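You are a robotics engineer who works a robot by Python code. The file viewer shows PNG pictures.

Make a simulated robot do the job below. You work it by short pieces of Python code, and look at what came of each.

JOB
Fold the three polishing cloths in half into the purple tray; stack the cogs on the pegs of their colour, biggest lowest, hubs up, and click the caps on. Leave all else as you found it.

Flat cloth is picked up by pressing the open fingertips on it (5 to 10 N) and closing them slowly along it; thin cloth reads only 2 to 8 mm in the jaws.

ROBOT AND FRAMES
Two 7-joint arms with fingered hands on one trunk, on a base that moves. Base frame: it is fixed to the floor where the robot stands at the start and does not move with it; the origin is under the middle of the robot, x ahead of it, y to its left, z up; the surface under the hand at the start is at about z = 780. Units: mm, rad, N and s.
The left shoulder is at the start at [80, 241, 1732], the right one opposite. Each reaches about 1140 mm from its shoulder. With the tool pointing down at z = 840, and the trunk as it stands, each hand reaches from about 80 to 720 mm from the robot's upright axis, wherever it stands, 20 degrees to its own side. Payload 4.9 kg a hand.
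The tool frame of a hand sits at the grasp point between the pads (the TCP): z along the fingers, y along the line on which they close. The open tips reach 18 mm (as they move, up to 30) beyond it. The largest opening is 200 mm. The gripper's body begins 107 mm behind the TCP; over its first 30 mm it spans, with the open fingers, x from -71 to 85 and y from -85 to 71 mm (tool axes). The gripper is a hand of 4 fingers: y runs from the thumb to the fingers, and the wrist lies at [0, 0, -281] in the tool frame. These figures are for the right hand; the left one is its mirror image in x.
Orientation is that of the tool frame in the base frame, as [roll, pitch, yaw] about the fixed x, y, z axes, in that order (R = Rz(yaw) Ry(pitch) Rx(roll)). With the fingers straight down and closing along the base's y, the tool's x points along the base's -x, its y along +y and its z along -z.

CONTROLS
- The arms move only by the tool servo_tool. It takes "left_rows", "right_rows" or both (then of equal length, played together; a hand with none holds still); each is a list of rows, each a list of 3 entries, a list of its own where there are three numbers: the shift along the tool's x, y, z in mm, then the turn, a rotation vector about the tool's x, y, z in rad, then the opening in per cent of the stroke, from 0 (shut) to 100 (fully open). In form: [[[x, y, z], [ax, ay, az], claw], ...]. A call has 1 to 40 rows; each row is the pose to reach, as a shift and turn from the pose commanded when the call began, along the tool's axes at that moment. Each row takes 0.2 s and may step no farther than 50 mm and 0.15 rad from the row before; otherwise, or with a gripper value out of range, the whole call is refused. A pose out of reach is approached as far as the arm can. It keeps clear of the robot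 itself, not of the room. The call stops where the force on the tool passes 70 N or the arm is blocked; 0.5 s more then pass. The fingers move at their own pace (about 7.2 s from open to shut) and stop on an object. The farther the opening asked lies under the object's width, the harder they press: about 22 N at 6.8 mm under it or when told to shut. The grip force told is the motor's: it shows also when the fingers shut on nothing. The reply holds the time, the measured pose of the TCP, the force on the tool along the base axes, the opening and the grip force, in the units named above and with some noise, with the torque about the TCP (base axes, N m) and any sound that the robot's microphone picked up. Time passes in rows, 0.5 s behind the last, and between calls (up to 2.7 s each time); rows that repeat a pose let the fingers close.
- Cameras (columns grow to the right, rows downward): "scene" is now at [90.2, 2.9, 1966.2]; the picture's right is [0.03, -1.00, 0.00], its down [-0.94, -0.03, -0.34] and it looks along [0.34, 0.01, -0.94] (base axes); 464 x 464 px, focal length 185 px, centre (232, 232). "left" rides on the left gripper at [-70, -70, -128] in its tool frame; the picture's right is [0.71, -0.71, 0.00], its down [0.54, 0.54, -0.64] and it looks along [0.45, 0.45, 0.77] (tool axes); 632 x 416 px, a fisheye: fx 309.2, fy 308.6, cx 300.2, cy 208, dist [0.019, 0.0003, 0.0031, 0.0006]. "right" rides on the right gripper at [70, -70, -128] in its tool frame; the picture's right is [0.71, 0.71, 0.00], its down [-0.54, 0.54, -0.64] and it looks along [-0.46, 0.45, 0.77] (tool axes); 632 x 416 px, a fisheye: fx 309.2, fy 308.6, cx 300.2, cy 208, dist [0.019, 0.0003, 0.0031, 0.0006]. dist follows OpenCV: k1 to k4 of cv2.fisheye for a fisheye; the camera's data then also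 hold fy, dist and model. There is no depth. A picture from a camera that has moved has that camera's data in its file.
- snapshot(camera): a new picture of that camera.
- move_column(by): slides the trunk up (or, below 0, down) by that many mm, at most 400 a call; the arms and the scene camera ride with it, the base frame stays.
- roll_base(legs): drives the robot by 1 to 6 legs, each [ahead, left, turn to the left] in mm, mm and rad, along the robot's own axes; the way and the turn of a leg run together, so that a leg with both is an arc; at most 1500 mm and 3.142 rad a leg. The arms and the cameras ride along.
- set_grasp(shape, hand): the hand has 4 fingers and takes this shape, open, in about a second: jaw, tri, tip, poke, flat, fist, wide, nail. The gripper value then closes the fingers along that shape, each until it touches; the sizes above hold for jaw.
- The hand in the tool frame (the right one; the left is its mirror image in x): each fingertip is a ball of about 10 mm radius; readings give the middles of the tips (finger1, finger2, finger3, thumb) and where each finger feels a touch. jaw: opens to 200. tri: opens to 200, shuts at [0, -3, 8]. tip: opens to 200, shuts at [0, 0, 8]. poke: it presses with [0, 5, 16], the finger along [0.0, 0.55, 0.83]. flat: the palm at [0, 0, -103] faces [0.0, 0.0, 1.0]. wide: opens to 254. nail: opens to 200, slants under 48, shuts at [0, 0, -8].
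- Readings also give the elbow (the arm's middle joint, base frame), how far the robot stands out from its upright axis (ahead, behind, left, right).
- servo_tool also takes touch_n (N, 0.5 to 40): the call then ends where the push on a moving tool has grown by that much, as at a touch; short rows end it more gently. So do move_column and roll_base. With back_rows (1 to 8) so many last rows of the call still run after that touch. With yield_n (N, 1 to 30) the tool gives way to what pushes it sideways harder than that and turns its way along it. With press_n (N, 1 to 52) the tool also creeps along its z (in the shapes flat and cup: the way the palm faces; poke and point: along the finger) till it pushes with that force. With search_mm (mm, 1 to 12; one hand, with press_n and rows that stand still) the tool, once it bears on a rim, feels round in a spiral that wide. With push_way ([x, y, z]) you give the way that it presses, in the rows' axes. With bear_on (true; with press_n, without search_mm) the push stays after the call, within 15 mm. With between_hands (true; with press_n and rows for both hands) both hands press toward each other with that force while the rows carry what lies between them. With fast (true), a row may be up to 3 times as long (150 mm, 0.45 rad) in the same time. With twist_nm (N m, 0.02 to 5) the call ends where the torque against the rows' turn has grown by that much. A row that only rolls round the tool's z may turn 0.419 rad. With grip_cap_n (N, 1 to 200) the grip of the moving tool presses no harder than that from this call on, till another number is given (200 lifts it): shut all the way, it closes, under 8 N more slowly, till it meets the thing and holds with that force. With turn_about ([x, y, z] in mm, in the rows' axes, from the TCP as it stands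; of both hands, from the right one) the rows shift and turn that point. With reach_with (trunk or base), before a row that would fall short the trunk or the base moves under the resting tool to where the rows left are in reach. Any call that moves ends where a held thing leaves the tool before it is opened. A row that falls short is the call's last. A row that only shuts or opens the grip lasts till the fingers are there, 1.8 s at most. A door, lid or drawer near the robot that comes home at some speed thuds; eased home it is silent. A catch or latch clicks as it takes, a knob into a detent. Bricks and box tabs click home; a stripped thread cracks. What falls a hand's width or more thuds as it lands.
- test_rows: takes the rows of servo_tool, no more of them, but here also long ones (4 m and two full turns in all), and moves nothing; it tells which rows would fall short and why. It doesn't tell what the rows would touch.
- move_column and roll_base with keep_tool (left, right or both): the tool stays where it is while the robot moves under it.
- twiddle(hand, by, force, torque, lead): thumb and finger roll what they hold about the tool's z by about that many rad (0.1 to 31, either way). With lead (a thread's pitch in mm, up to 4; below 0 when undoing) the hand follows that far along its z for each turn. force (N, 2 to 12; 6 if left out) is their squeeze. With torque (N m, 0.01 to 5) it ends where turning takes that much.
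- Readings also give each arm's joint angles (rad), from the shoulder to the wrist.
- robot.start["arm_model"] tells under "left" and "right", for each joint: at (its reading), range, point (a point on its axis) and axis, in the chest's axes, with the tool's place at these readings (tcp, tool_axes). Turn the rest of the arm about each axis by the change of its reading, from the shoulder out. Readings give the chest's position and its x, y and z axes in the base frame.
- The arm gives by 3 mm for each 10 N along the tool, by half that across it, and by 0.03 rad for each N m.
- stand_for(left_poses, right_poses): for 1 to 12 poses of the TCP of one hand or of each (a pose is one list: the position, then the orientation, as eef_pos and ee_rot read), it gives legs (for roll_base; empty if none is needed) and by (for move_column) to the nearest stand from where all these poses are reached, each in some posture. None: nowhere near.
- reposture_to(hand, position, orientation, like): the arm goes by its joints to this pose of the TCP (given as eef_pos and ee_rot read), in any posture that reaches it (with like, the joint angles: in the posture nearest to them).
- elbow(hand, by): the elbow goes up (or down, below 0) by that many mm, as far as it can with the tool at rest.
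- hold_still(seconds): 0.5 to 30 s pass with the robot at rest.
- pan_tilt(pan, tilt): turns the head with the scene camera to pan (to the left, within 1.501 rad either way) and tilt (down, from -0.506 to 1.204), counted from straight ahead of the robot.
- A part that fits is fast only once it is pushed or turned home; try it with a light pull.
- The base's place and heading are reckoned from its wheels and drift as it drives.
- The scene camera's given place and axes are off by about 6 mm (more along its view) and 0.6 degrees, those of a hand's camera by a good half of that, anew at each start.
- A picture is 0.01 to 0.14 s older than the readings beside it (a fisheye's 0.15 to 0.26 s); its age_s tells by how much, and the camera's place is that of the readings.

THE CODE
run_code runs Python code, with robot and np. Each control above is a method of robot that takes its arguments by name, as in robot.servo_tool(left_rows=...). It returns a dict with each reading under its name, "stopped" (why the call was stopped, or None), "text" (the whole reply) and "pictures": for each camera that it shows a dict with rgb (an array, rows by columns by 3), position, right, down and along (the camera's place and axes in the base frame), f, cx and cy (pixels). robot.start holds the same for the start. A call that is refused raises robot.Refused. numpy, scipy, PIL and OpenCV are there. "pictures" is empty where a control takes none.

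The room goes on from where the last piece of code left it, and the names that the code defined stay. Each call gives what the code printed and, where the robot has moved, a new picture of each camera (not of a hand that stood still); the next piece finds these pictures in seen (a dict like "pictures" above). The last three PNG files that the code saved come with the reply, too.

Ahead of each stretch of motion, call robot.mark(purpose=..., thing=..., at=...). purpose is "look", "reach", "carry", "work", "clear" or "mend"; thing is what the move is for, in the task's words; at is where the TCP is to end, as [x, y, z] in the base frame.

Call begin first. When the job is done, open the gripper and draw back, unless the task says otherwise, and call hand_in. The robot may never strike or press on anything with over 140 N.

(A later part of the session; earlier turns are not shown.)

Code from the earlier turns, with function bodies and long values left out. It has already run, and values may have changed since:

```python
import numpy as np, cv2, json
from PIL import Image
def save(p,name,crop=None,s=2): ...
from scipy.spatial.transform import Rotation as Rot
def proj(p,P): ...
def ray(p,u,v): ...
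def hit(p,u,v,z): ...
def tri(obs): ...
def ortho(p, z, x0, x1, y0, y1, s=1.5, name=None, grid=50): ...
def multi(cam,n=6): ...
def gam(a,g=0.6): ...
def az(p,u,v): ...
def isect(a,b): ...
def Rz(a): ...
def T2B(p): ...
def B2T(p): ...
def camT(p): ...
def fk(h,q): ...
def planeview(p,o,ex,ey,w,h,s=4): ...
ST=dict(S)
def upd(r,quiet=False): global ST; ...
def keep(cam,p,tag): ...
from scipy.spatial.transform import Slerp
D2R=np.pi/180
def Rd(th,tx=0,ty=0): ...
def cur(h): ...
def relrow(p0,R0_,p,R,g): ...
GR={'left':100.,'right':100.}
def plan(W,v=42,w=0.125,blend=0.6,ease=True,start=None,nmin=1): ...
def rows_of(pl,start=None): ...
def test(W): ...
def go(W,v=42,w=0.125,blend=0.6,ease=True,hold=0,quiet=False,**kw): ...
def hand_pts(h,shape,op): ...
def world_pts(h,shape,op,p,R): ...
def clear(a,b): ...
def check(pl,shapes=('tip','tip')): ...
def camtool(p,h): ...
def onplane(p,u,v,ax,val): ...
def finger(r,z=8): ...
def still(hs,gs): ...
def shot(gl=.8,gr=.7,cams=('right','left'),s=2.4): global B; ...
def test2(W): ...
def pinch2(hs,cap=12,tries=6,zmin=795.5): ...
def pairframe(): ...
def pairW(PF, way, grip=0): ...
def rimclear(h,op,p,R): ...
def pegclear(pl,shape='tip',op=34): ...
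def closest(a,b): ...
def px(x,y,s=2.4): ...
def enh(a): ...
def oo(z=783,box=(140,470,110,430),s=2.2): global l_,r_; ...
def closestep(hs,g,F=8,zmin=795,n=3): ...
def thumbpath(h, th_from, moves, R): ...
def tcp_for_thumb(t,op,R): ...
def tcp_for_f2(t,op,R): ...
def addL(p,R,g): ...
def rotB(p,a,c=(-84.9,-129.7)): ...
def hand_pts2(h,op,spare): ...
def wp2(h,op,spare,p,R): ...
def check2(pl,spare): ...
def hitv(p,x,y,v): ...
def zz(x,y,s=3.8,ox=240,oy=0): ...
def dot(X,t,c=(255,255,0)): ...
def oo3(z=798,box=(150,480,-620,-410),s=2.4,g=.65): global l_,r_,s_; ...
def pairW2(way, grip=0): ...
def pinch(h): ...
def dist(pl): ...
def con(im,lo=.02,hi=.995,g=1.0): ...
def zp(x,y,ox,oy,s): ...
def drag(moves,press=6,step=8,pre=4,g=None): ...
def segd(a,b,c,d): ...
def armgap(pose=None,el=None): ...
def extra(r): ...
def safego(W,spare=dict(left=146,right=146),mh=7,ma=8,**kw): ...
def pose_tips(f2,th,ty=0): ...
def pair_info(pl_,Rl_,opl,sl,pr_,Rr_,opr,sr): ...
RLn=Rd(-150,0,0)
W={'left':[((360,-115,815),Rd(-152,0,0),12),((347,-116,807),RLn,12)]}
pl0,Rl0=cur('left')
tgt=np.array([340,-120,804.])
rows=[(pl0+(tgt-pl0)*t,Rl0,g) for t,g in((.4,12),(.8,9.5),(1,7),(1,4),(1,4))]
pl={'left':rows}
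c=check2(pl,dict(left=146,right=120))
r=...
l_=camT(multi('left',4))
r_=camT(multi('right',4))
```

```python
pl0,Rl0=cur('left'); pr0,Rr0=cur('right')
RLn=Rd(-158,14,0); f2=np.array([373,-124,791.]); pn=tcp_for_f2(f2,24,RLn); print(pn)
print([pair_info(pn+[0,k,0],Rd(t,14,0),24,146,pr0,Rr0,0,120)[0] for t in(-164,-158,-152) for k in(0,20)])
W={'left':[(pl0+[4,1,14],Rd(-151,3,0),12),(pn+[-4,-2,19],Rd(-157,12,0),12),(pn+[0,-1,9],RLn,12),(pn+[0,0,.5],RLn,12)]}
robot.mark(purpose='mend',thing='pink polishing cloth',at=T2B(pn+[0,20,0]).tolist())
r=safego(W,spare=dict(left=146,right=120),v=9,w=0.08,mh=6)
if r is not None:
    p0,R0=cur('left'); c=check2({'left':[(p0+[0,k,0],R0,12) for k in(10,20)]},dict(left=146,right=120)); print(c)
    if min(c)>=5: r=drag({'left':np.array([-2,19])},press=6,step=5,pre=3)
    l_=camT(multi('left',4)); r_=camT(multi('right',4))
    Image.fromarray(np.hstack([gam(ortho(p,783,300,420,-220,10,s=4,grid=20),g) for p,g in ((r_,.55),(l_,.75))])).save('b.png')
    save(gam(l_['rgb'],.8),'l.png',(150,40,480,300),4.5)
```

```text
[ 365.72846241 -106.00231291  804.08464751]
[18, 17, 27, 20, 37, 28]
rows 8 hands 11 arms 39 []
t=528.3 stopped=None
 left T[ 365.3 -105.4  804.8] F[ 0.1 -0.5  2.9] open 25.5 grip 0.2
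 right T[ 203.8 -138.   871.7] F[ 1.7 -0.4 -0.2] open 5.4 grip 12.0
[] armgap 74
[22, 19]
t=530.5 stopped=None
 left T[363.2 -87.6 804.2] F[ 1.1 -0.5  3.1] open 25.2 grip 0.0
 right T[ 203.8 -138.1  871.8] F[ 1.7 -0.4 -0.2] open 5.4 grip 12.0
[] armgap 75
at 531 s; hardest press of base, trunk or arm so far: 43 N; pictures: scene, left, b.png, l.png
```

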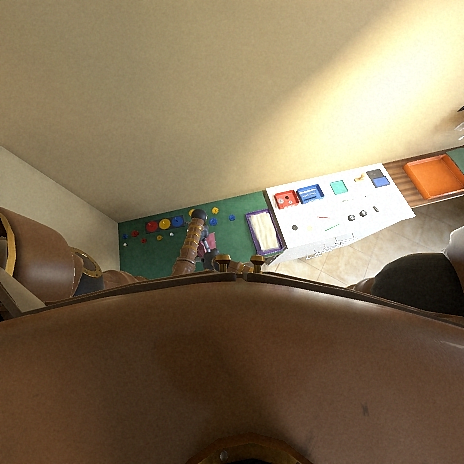

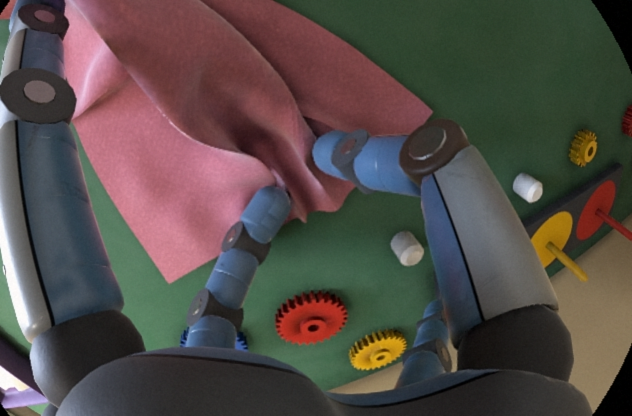

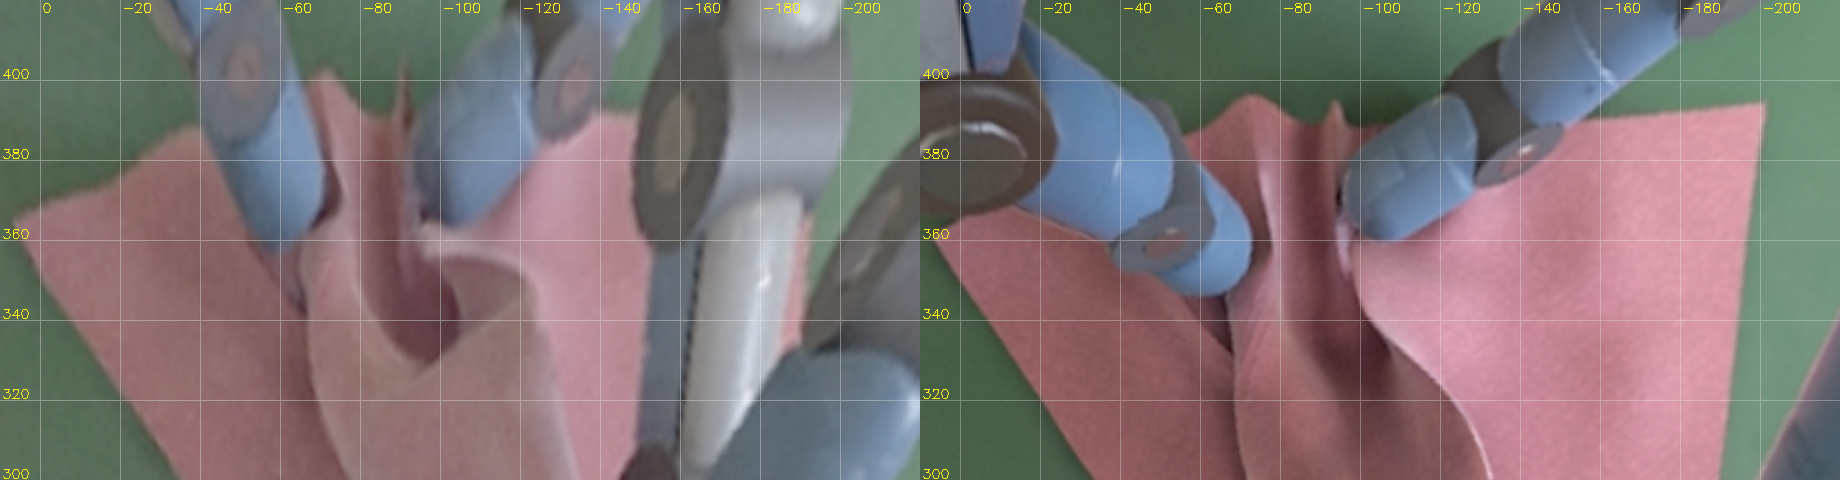

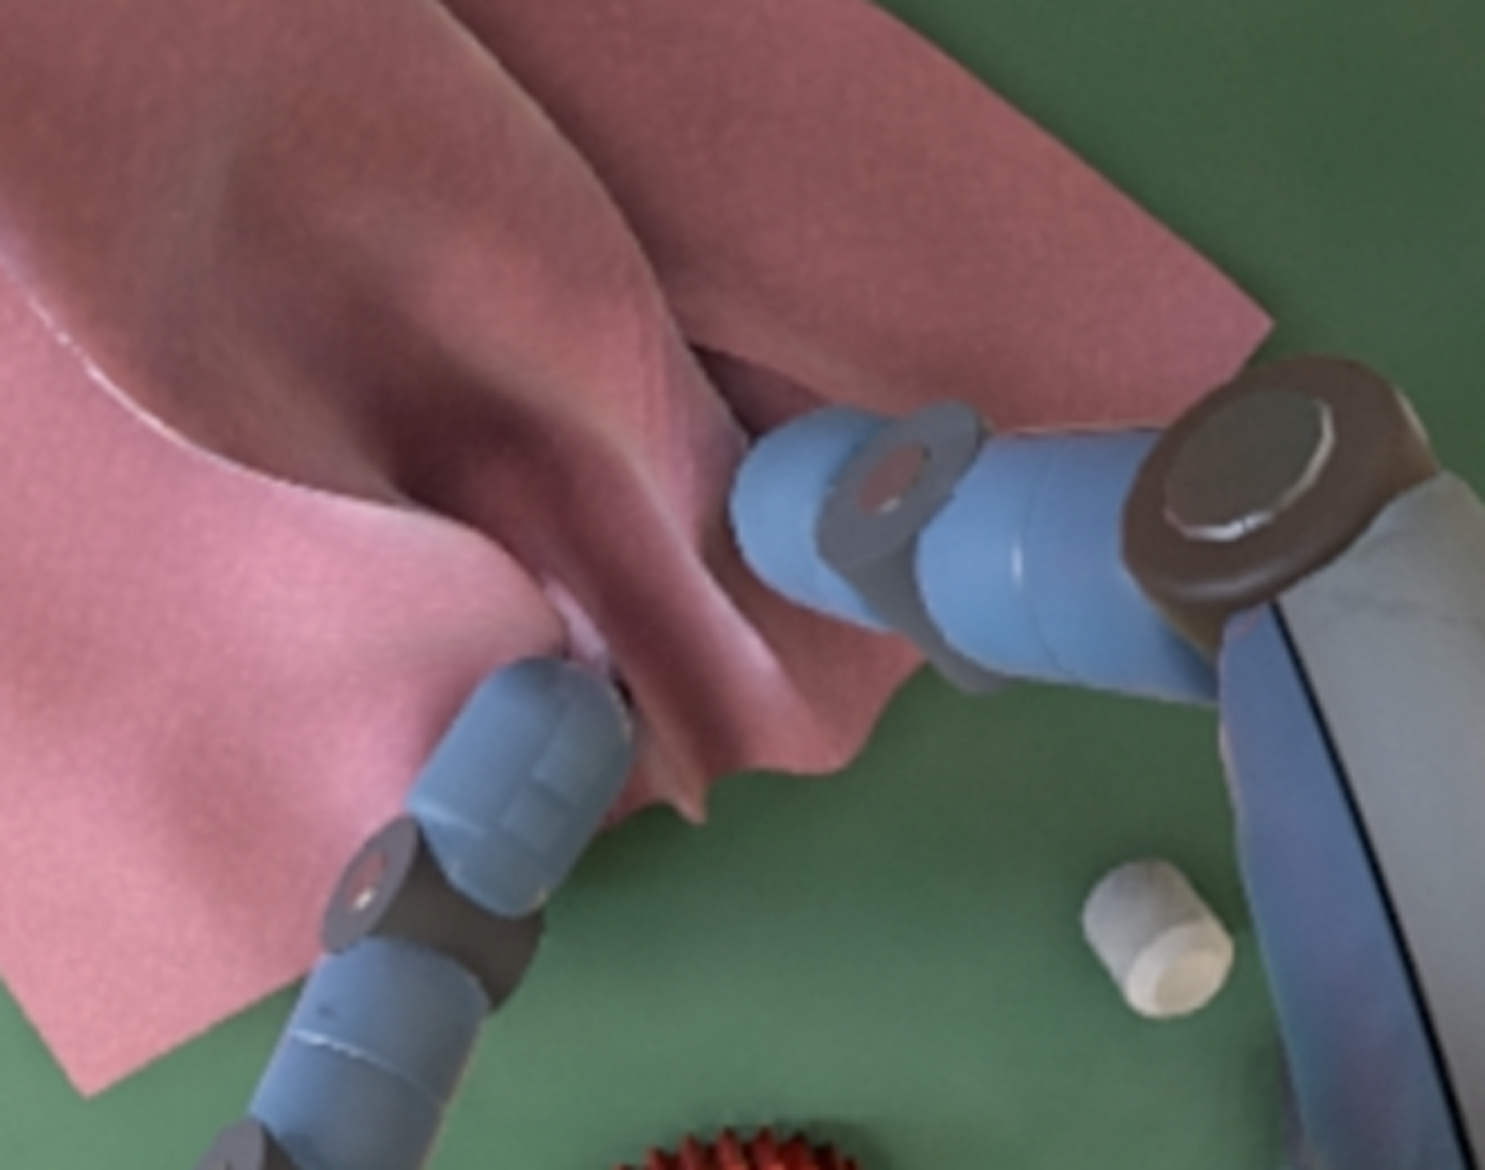

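```python
pl0,Rl0=cur('left'); RLn=Rd(-162,0,0); c=np.array([374,-98.5])
W={'left':[(pl0+[1,-2,9],Rl0,12),(np.r_[(pl0[:2]+c)/2,820],Rd(-160,7,0),8),(np.r_[c,819],RLn,8),(np.r_[c,808],RLn,8),(np.r_[c,799],RLn,8)]}
robot.mark(purpose='reach',thing='pink polishing cloth',at=T2B(np.r_[c,799.]).tolist())
r=safego(W,spare=dict(left=146,right=120),v=8,w=0.08,mh=6,blend=0.3)
if r is not None:
    print(ST['left_fingertips'])
    l_=camT(multi('left',4)); r_=camT(multi('right',4))
    Image.fromarray(np.hstack([gam(ortho(p,783,300,420,-220,10,s=4,grid=20),g) for p,g in ((r_,.55),(l_,.75))])).save('b.png')
    save(gam(l_['rgb'],.8),'l.png',(150,40,480,300),4.5)
```

```text
rows 9 hands 12 arms 75 []
t=532.8 stopped=None
 left T[375.1 -97.6 800. ] F[-0.5 -0.2  5.1] open 16.0 grip 0.1
 right T[ 203.7 -138.1  871.8] F[ 2.  -0.3 -0.4] open 5.4 grip 11.6
[] armgap 77
[[-143.4, -0.1, -10.6], [-0.3, 17.5, 8.0], [145.9, -1.0, -13.4], [0.4, -16.6, 8.1]]
at 533 s; hardest press of base, trunk or arm so far: 43 N; pictures: scene, left, b.png, l.png
```

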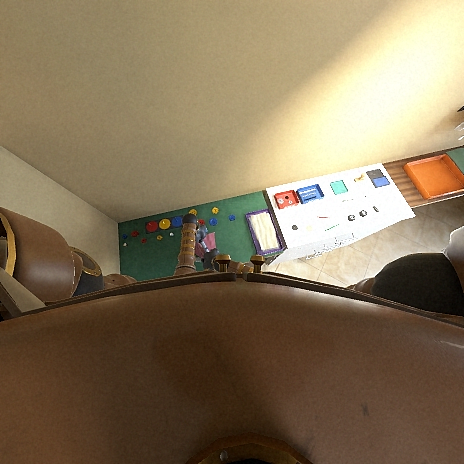

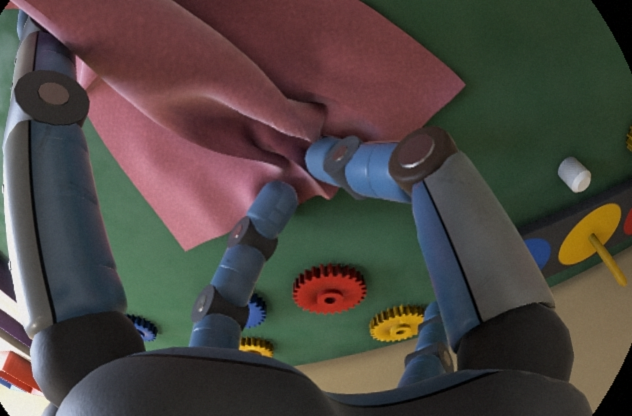

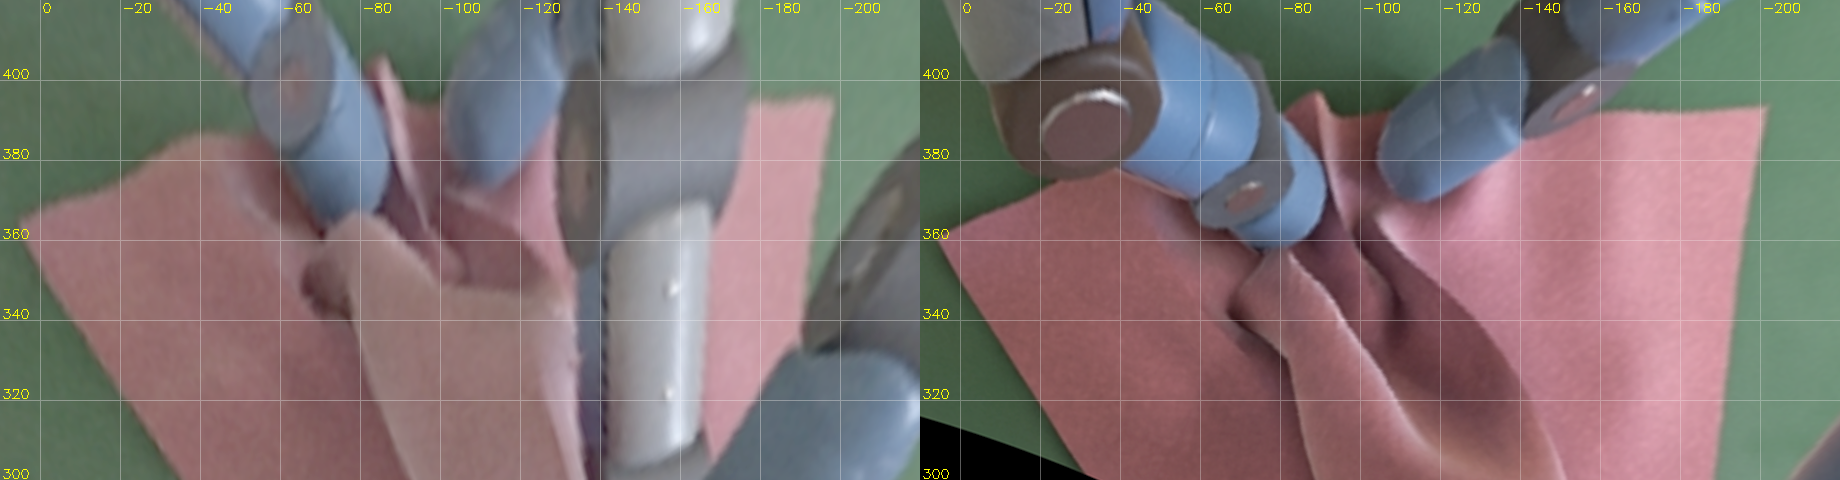

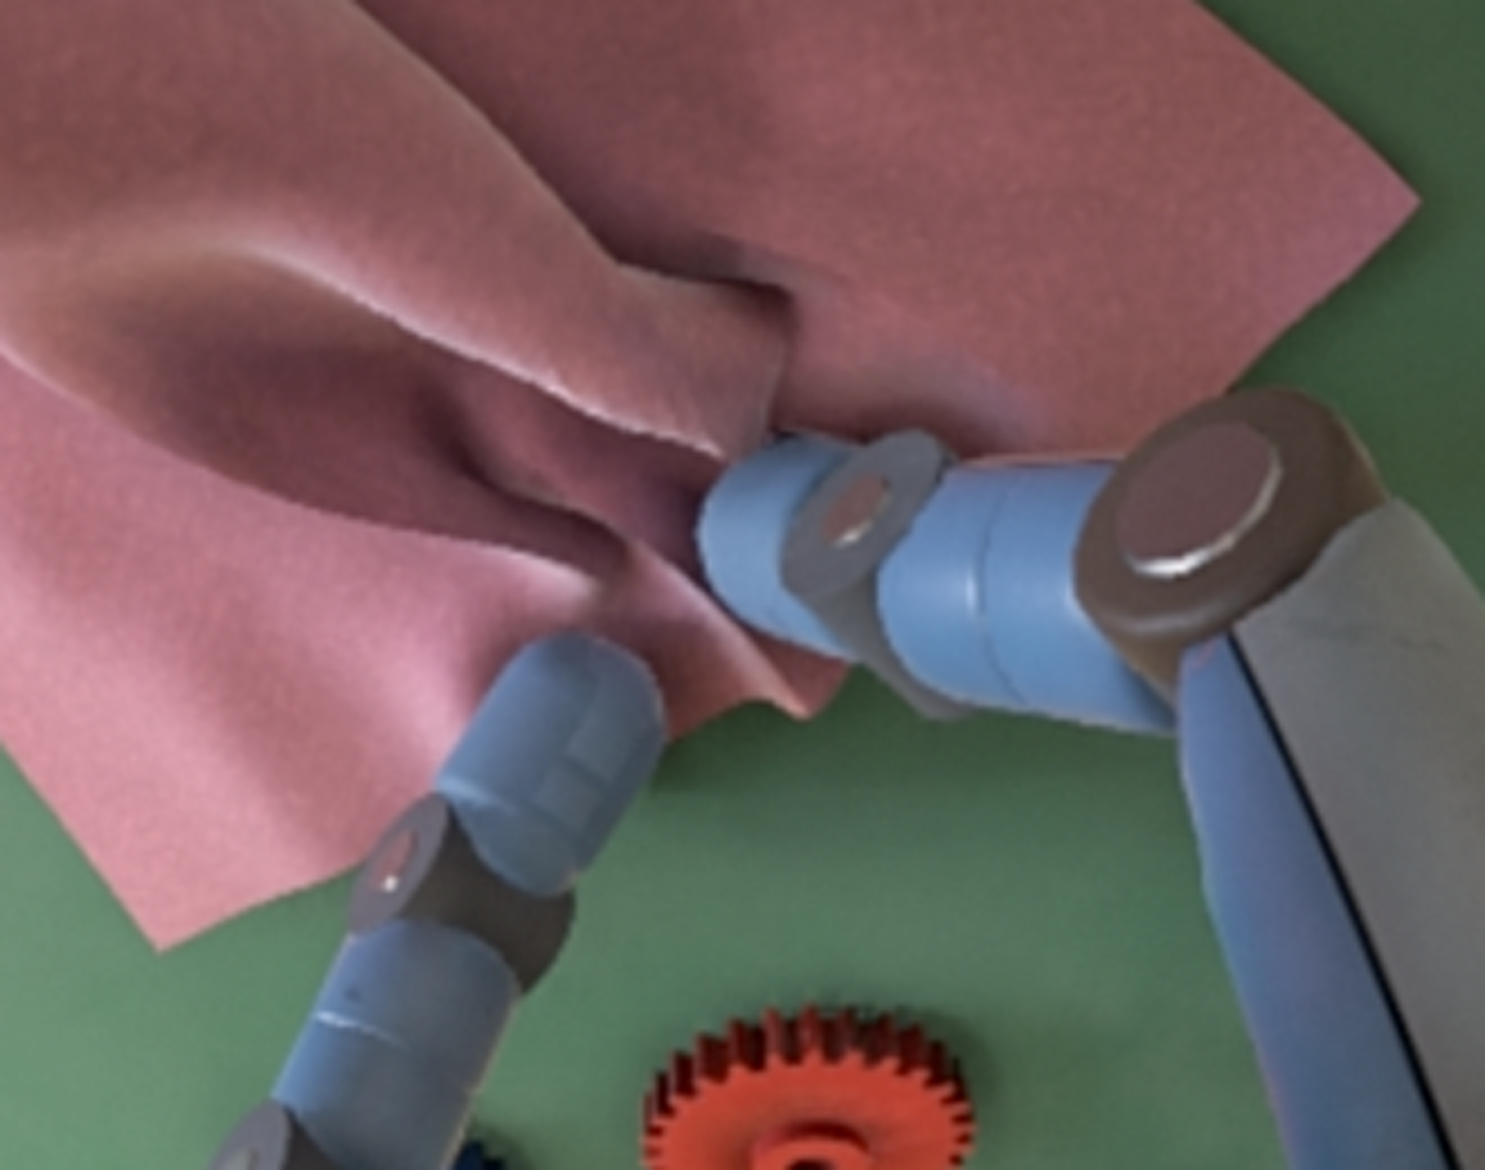

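```python
p0,R0=cur('left'); R1=Rd(-162,2.5,0); d=-R1[:,1]*np.array([1,1,0])
rows=[(np.r_[p0[:2],798.3],R1,8),(np.r_[p0[:2],797.8],R1,8)]
rows+=[(np.r_[(p0+d*s)[:2],z],R1,0) for s,z in((1.5,796.3),(3.5,794.8),(5,793.8),(5,793.6))]
robot.mark(purpose='work',thing='pink polishing cloth',at=T2B(rows[-1][0]).tolist())
r=upd(robot.servo_tool(**rows_of({'left':rows}))); extra(r); GR['left']=0; print(ST['left_fingertips'])
A=robot.snapshot(camera='left')['pictures']['left']; save(gam(A['rgb'],.8),'a.png',(150,40,480,300),3.5)
p1,R1=cur('left')
r=safego({'left':[(p1+[0,0,20],R1,0)]},spare=dict(left=120,right=120),v=5,mh=5)
print(ST['left_fingertips']); shot(s=2.4)
```

```text
t=534.6 stopped=None
 left T[374.2 -94.6 798. ] F[-1.8 -3.1 23.5] open 6.8 grip 12.4
 right T[ 203.8 -138.3  871.7] F[ 1.5  0.6 -0.3] open 5.4 grip 12.1
[] armgap 78
[[-137.7, 0.2, -6.4], [0.1, 16.0, 5.9], [140.8, -0.1, -9.7], [0.2, -2.9, 5.8]]
rows 6 hands 34 arms 79 []
t=537.6 stopped=None
 left T[372.3 -92.7 812.4] F[-0.5 -0.7  1.1] open 5.8 grip 11.8
 right T[ 203.8 -138.   872. ] F[ 1.2  0.4 -0.2] open 5.4 grip 12.0
[] armgap 77
[[-114.8, -0.4, 5.4], [-0.1, 14.5, 6.1], [115.8, -0.1, 6.2], [0.3, -4.6, 6.9]]
at 538 s; hardest press of base, trunk or arm so far: 43 N; pictures: scene, left, a.png, r.png, l.png
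```

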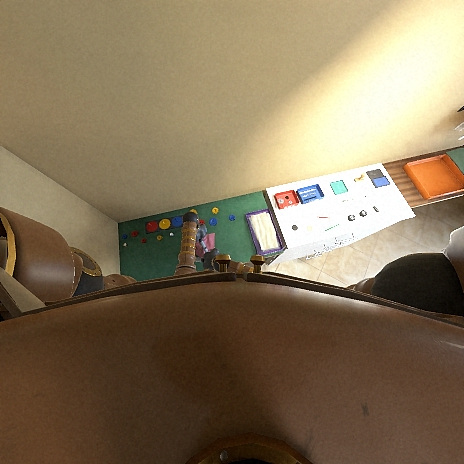

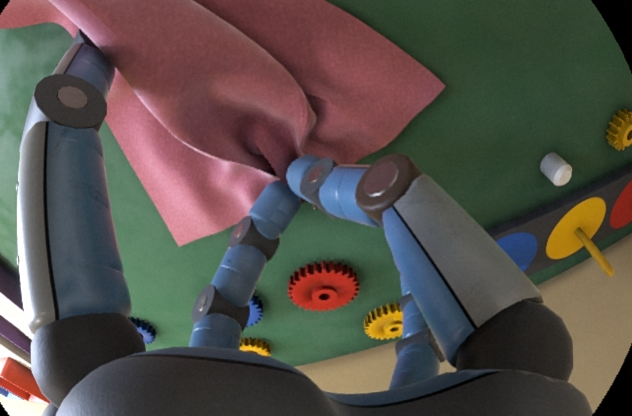

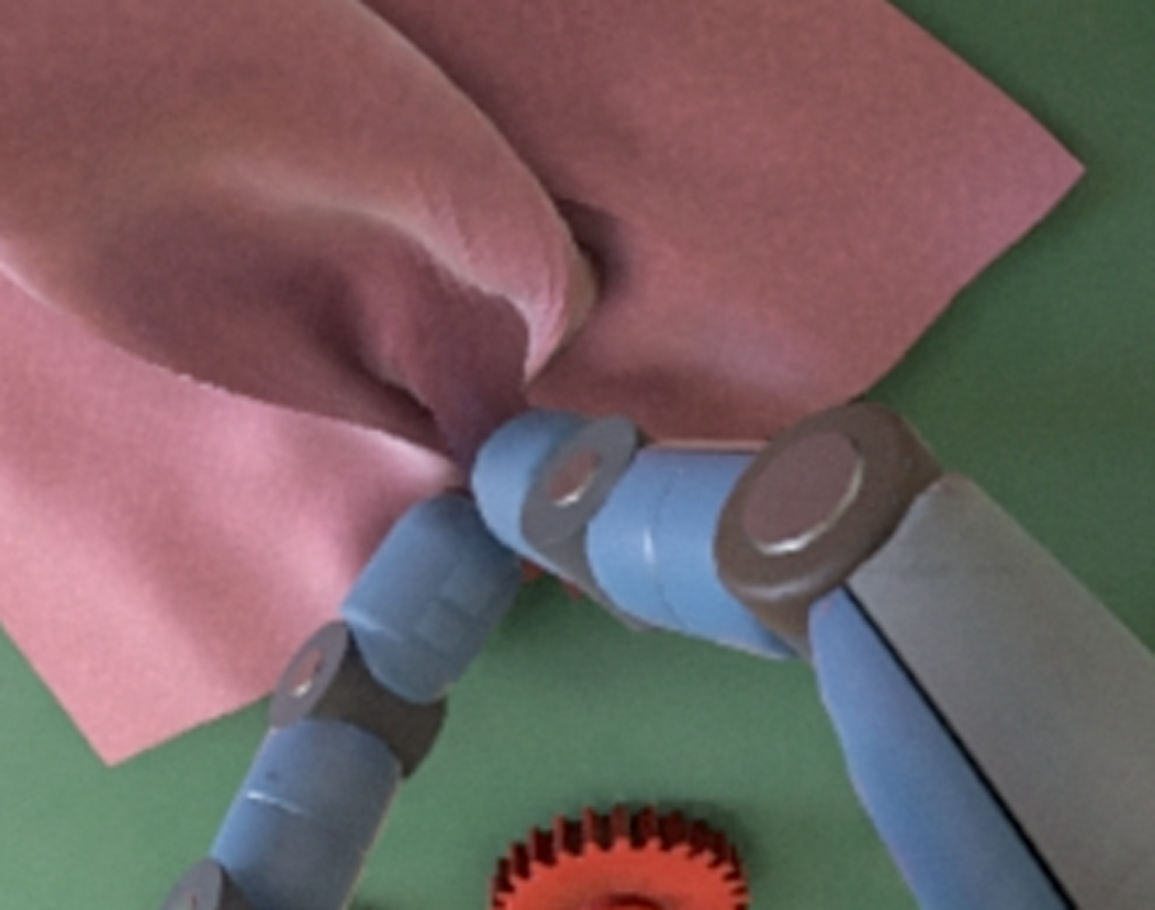

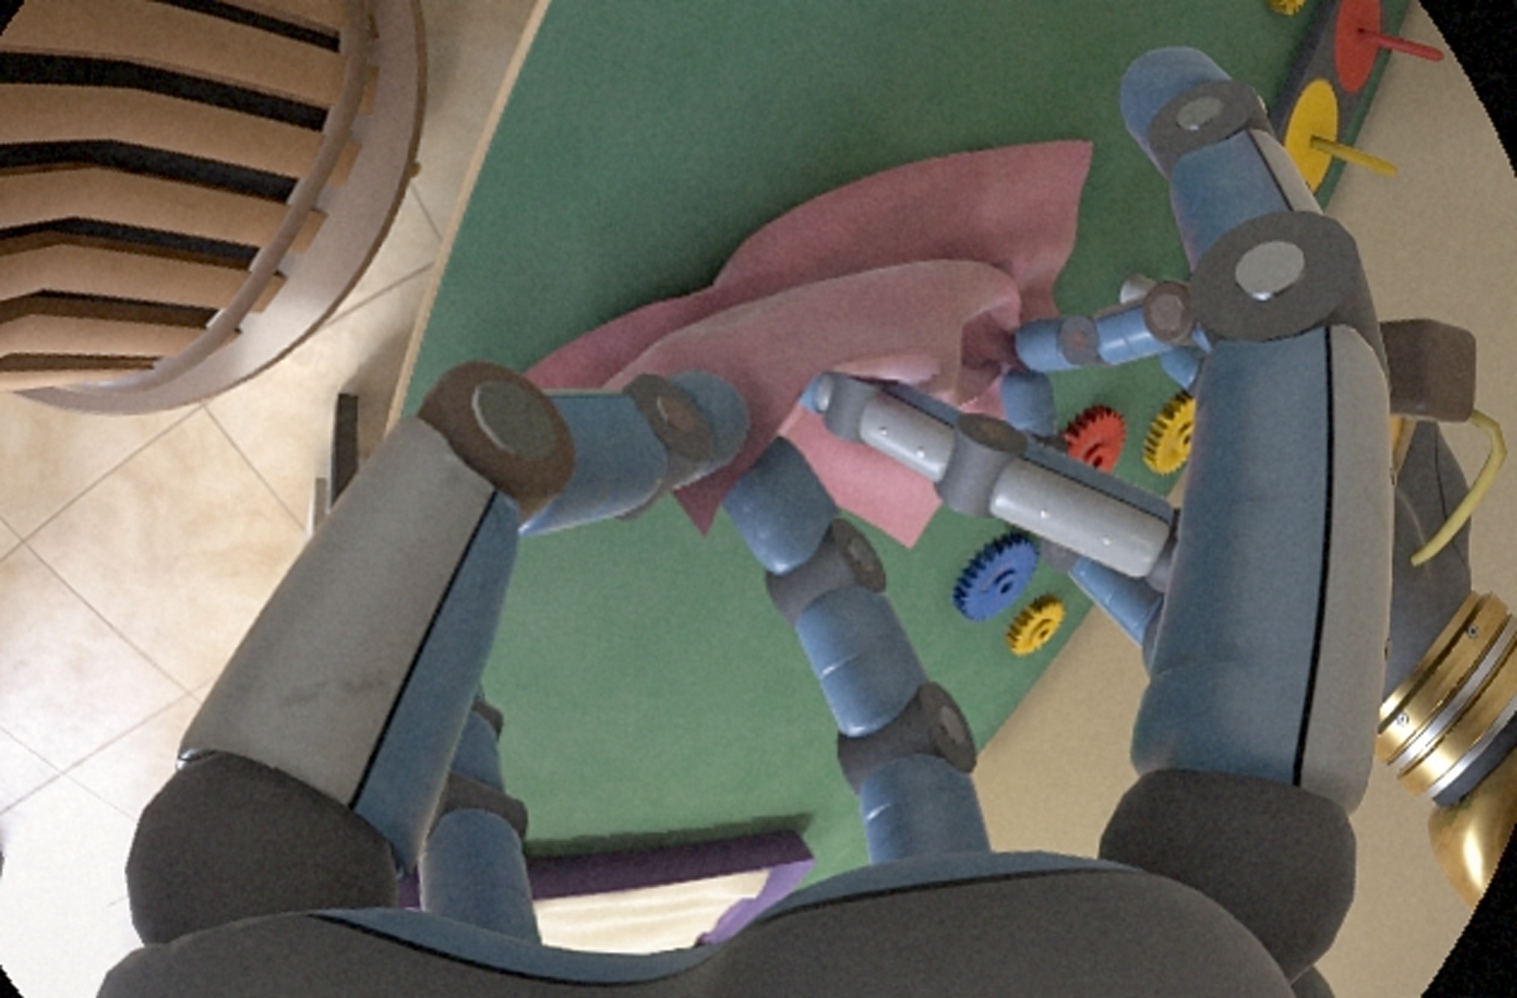

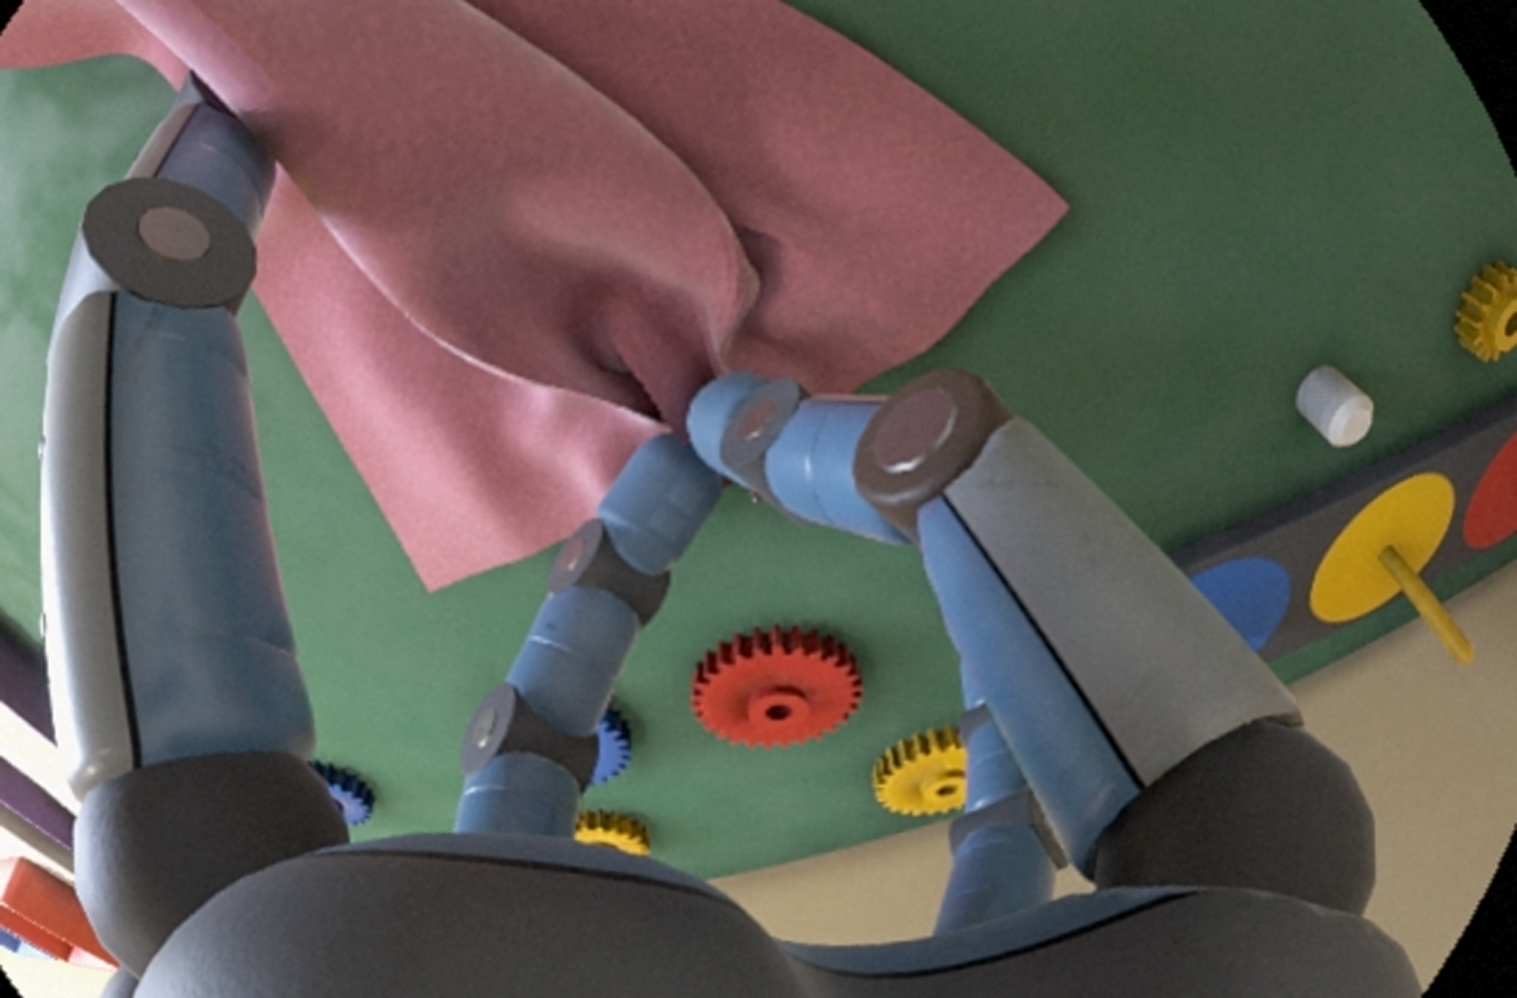

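```python
p1,R1=cur('left')
robot.mark(purpose='carry',thing='pink polishing cloth',at=T2B(p1+[0,0,25]).tolist())
r=safego({'left':[(p1+[4,0,25],Rd(-159,2.5,0),0)]},spare=dict(left=120,right=120),v=7,mh=5)
print(ST['left_fingertips']); shot(s=2.4)
```

```text
rows 5 hands 37 arms 78 []
t=539.0 stopped=None
 left T[376.9 -92.3 837.7] F[ 0.3 -0.5  0.9] open 5.8 grip 11.8
 right T[ 203.9 -138.   871.9] F[ 1.1  0.3 -0.2] open 5.4 grip 12.1
[] armgap 80
[[-114.8, -0.4, 5.4], [-0.1, 14.5, 6.1], [115.8, -0.1, 6.2], [0.3, -4.6, 6.9]]
at 539 s; hardest press of base, trunk or arm so far: 43 N; pictures: scene, left, r.png, l.png
```

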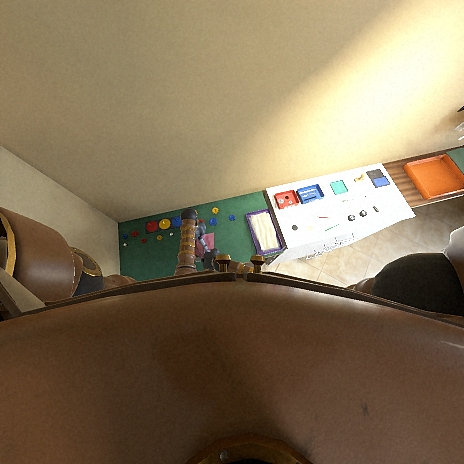

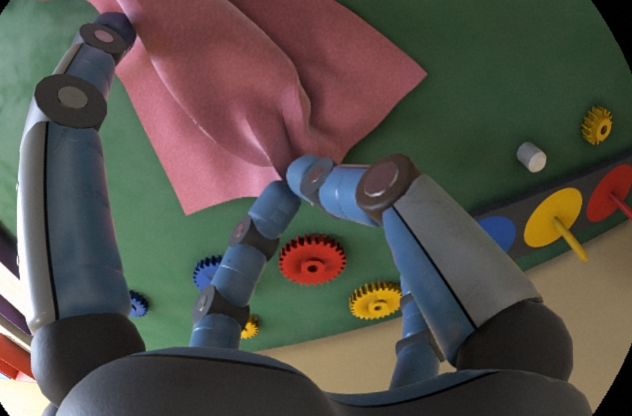

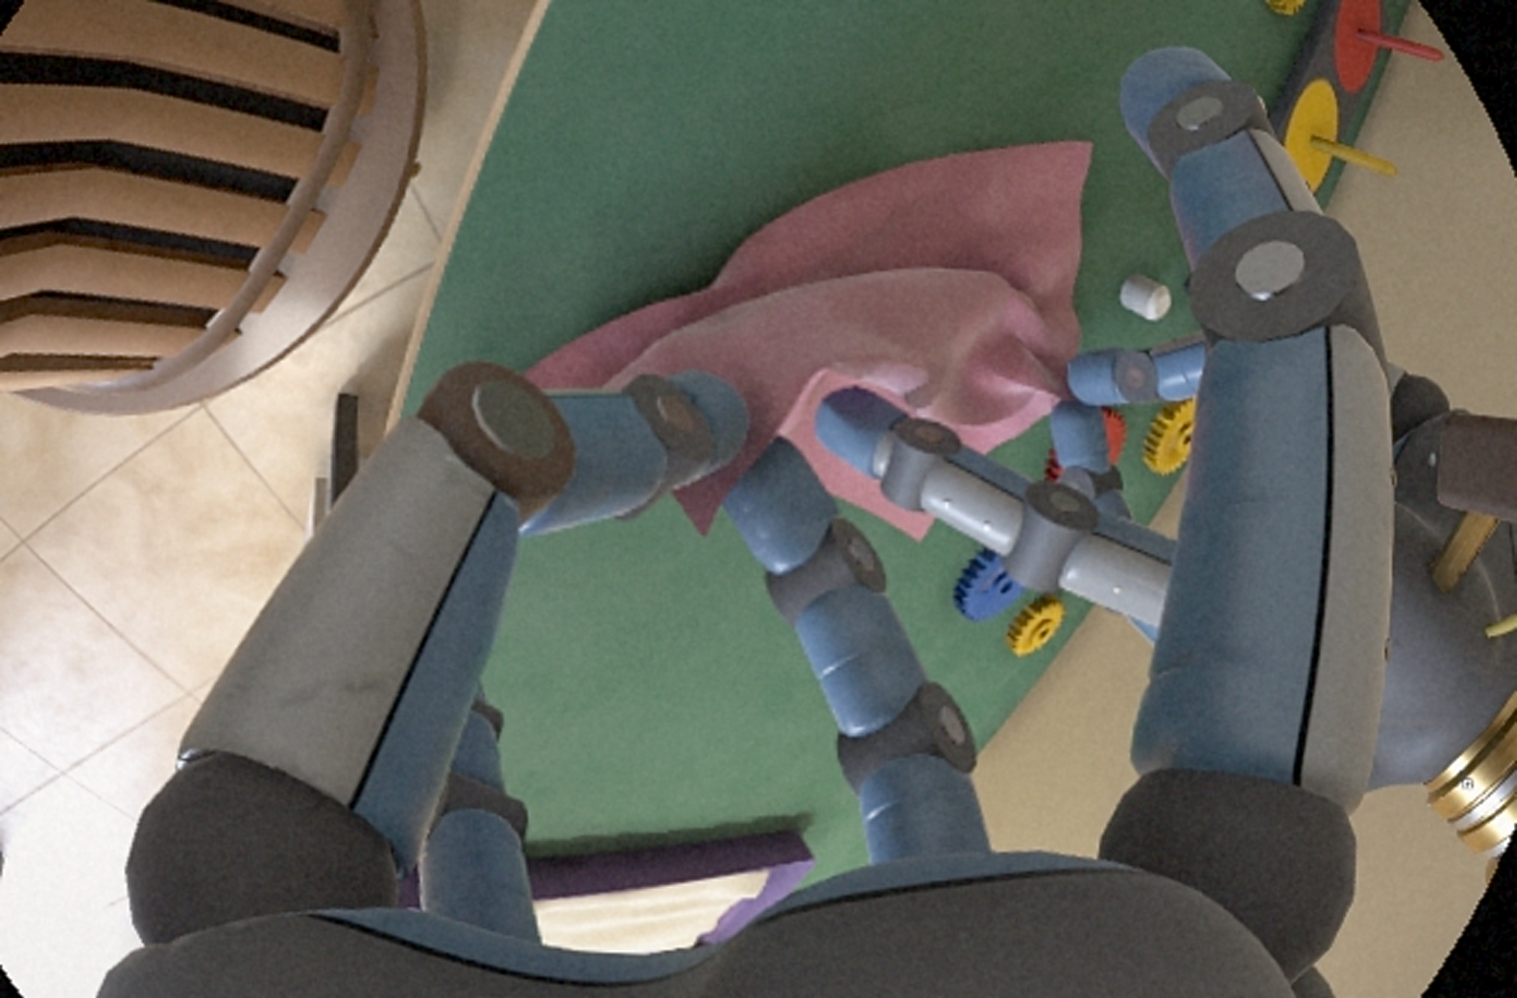

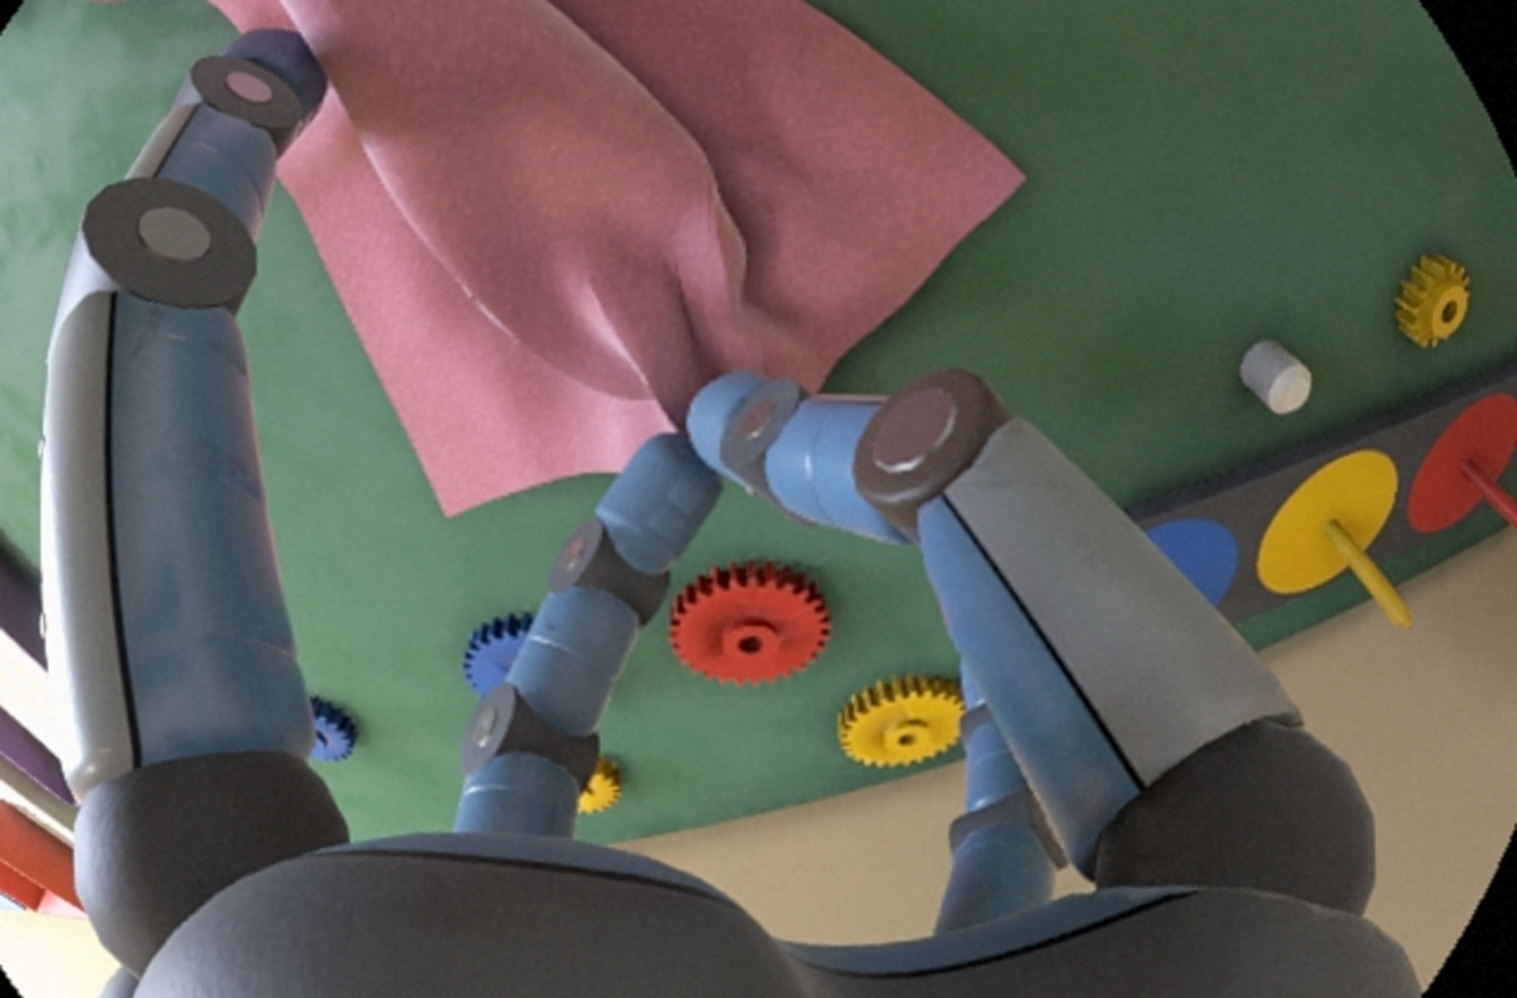

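```python
PF=pairframe(); print(PF['y'],pinch('left'),pinch('right'))
PF['R']={'left':Rd(-168,0,-2),'right':Rd(-166,0,1)}; PF['follow']=1
def pairW3(way,grip=0):
    # (u,v,z,ang,D,dzL,tilt)
    out=[]
    for u,v,z,ang,D,dz,tilt in way:
        d=np.array([np.cos(ang*D2R),np.sin(ang*D2R),0])*np.sqrt(D*D-dz*dz)/2+[0,0,dz/2]; c=np.array([u,v,z],float); out.append((c+d,c-d,tilt))
    return pairW2(out,grip)
W=pairW3([(294,-116,872,13,196,-8,0),(298,-118,905,12,203,0,0),(300,-120,938,11,206,0,0)])
# the right hand turns back during the first two legs
pr0,Rr0=cur('right'); Rm=Slerp([0,1],Rot.from_matrix([Rr0,W['right'][1][1]]))(0.55).as_matrix()
W['right'][0]=(W['right'][0][0]+W['right'][0][1]@[0,PF['y']['right'],4]-Rm@[0,PF['y']['right'],4],Rm,0)
pl=plan(W,v=14,w=0.09); print(dist(pl))
robot.mark(purpose='carry',thing='pink polishing cloth',at=T2B(W['left'][-1][0]).tolist())
r=safego(W,spare=dict(left=120,right=120),v=14,w=0.09,mh=7)
if r is not None: print(ST['left_fingertips'],ST['right_fingertips']); shot(s=2.4)
```

```text
{'left': np.float64(4.95), 'right': np.float64(0.09999999999999964)} [378.55265192 -96.73801996 833.48810369] [ 205.33950354 -137.06620635  868.27570425]
[182, 185, 187, 190, 193, 195, 197, 199, 200, 202, 203, 205, 206, 206]
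rows 14 hands 18 arms -5 []
NOT RUN [39, 41, 40, 38, 37, 37, 38, 38, 30, 23, 18, 18, 18, 18] [75, 67, 58, 50, 43, 36, 27, 18, 11, 4, -1, -3, -4, -5]
at 539 s; hardest press of base, trunk or arm so far: 43 N; pictures: scene
```

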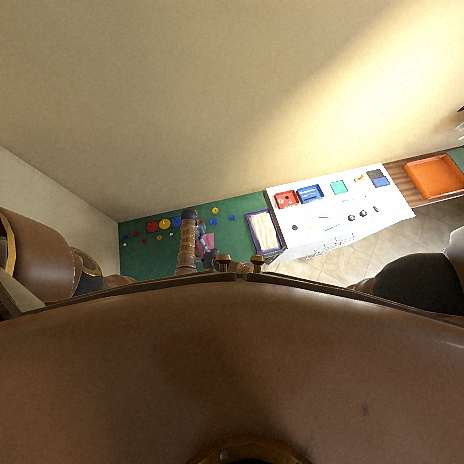

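```python
def pairW4(way,grip=0):
    # (u,v,z,ang,D,dzL,tiltL,tiltR): Rd-style tilts
    W={'left':[],'right':[]}
    for u,v,z,ang,D,dz,tl,tr in way:
        d=np.array([np.cos(ang*D2R),np.sin(ang*D2R),0])*np.sqrt(D*D-dz*dz)/2+[0,0,dz/2]; c=np.array([u,v,z],float)
        for h,q,R in(('left',c+d,Rd(ang+DL-180,tl,-2)),('right',c-d,Rd(ang+DR-180,tr,1))):
            W[h].append((q-R@[0,PF['y'][h],4],R,grip))
    return W
DL,DR=12,14
W=pairW4([(294,-120,874,13,196,-8,-2,8),(298,-150,912,12,203,0,-4,8),(302,-215,945,10,206,0,-4,6)])
Rm=Slerp([0,1],Rot.from_matrix([Rr0,W['right'][1][1]]))(0.55).as_matrix()
W['right'][0]=(W['right'][0][0]+W['right'][0][1]@[0,PF['y']['right'],4]-Rm@[0,PF['y']['right'],4],Rm,0)
pl=plan(W,v=16,w=0.09); print(dist(pl))
robot.mark(purpose='carry',thing='pink polishing cloth',at=T2B(W['left'][-1][0]).tolist())
r=safego(W,spare=dict(left=120,right=120),v=16,w=0.09,mh=7,ma=15)
if r is not None: print(ST['left_fingertips'],ST['right_fingertips']); shot(s=2.4)
```

```text
[182, 185, 187, 190, 192, 195, 197, 198, 200, 201, 203, 203, 204, 205, 205, 206, 206]
rows 17 hands 5 arms 50 []
NOT RUN [39, 41, 38, 35, 34, 34, 36, 31, 23, 14, 6, 5, 5, 6, 7, 8, 8] [77, 71, 65, 61, 57, 54, 52, 51, 50, 51, 52, 54, 56, 58, 61, 62, 63]
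at 539 s; hardest press of base, trunk or arm so far: 43 N; pictures: scene
```

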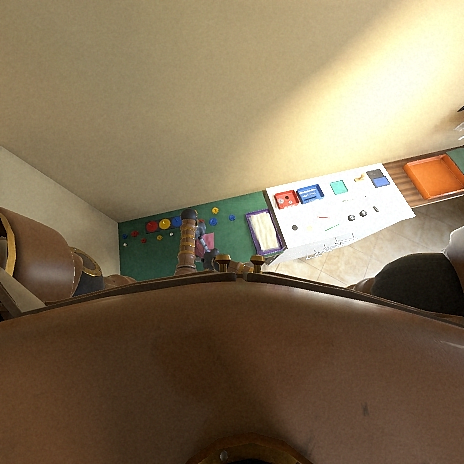

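```python
DL,DR=13,16
W=pairW4([(294,-120,874,13,196,-8,-1,6),(298,-150,912,12,203,0,-2,5),(302,-215,945,10,206,0,-2,3)])
Rm=Slerp([0,1],Rot.from_matrix([Rr0,W['right'][1][1]]))(0.55).as_matrix()
W['right'][0]=(W['right'][0][0]+W['right'][0][1]@[0,PF['y']['right'],4]-Rm@[0,PF['y']['right'],4],Rm,0)
r=safego(W,spare=dict(left=120,right=120),v=16,w=0.09,mh=7,ma=15)
if r is not None: print(ST['left_fingertips'],ST['right_fingertips']); shot(s=2.4)
```

```text
rows 16 hands 15 arms 36 []
t=543.0 stopped=None
 left T[ 401.1 -193.4  947.8] F[0.2 0.1 0.7] open 5.8 grip 12.3
 right T[ 200.4 -233.5  949. ] F[ 1.1  0.6 -1.7] open 5.4 grip 12.5
[] armgap 54
[[-114.8, -0.4, 5.4], [-0.1, 14.5, 6.1], [115.8, -0.1, 6.2], [0.3, -4.6, 6.9]] [[114.8, 0.0, 6.0], [0.1, 9.9, 6.9], [-122.8, 0.3, 3.8], [-0.4, -9.9, 6.0]]
at 546 s; hardest press of base, trunk or arm so far: 43 N; pictures: scene, right, left, r.png, l.png
```

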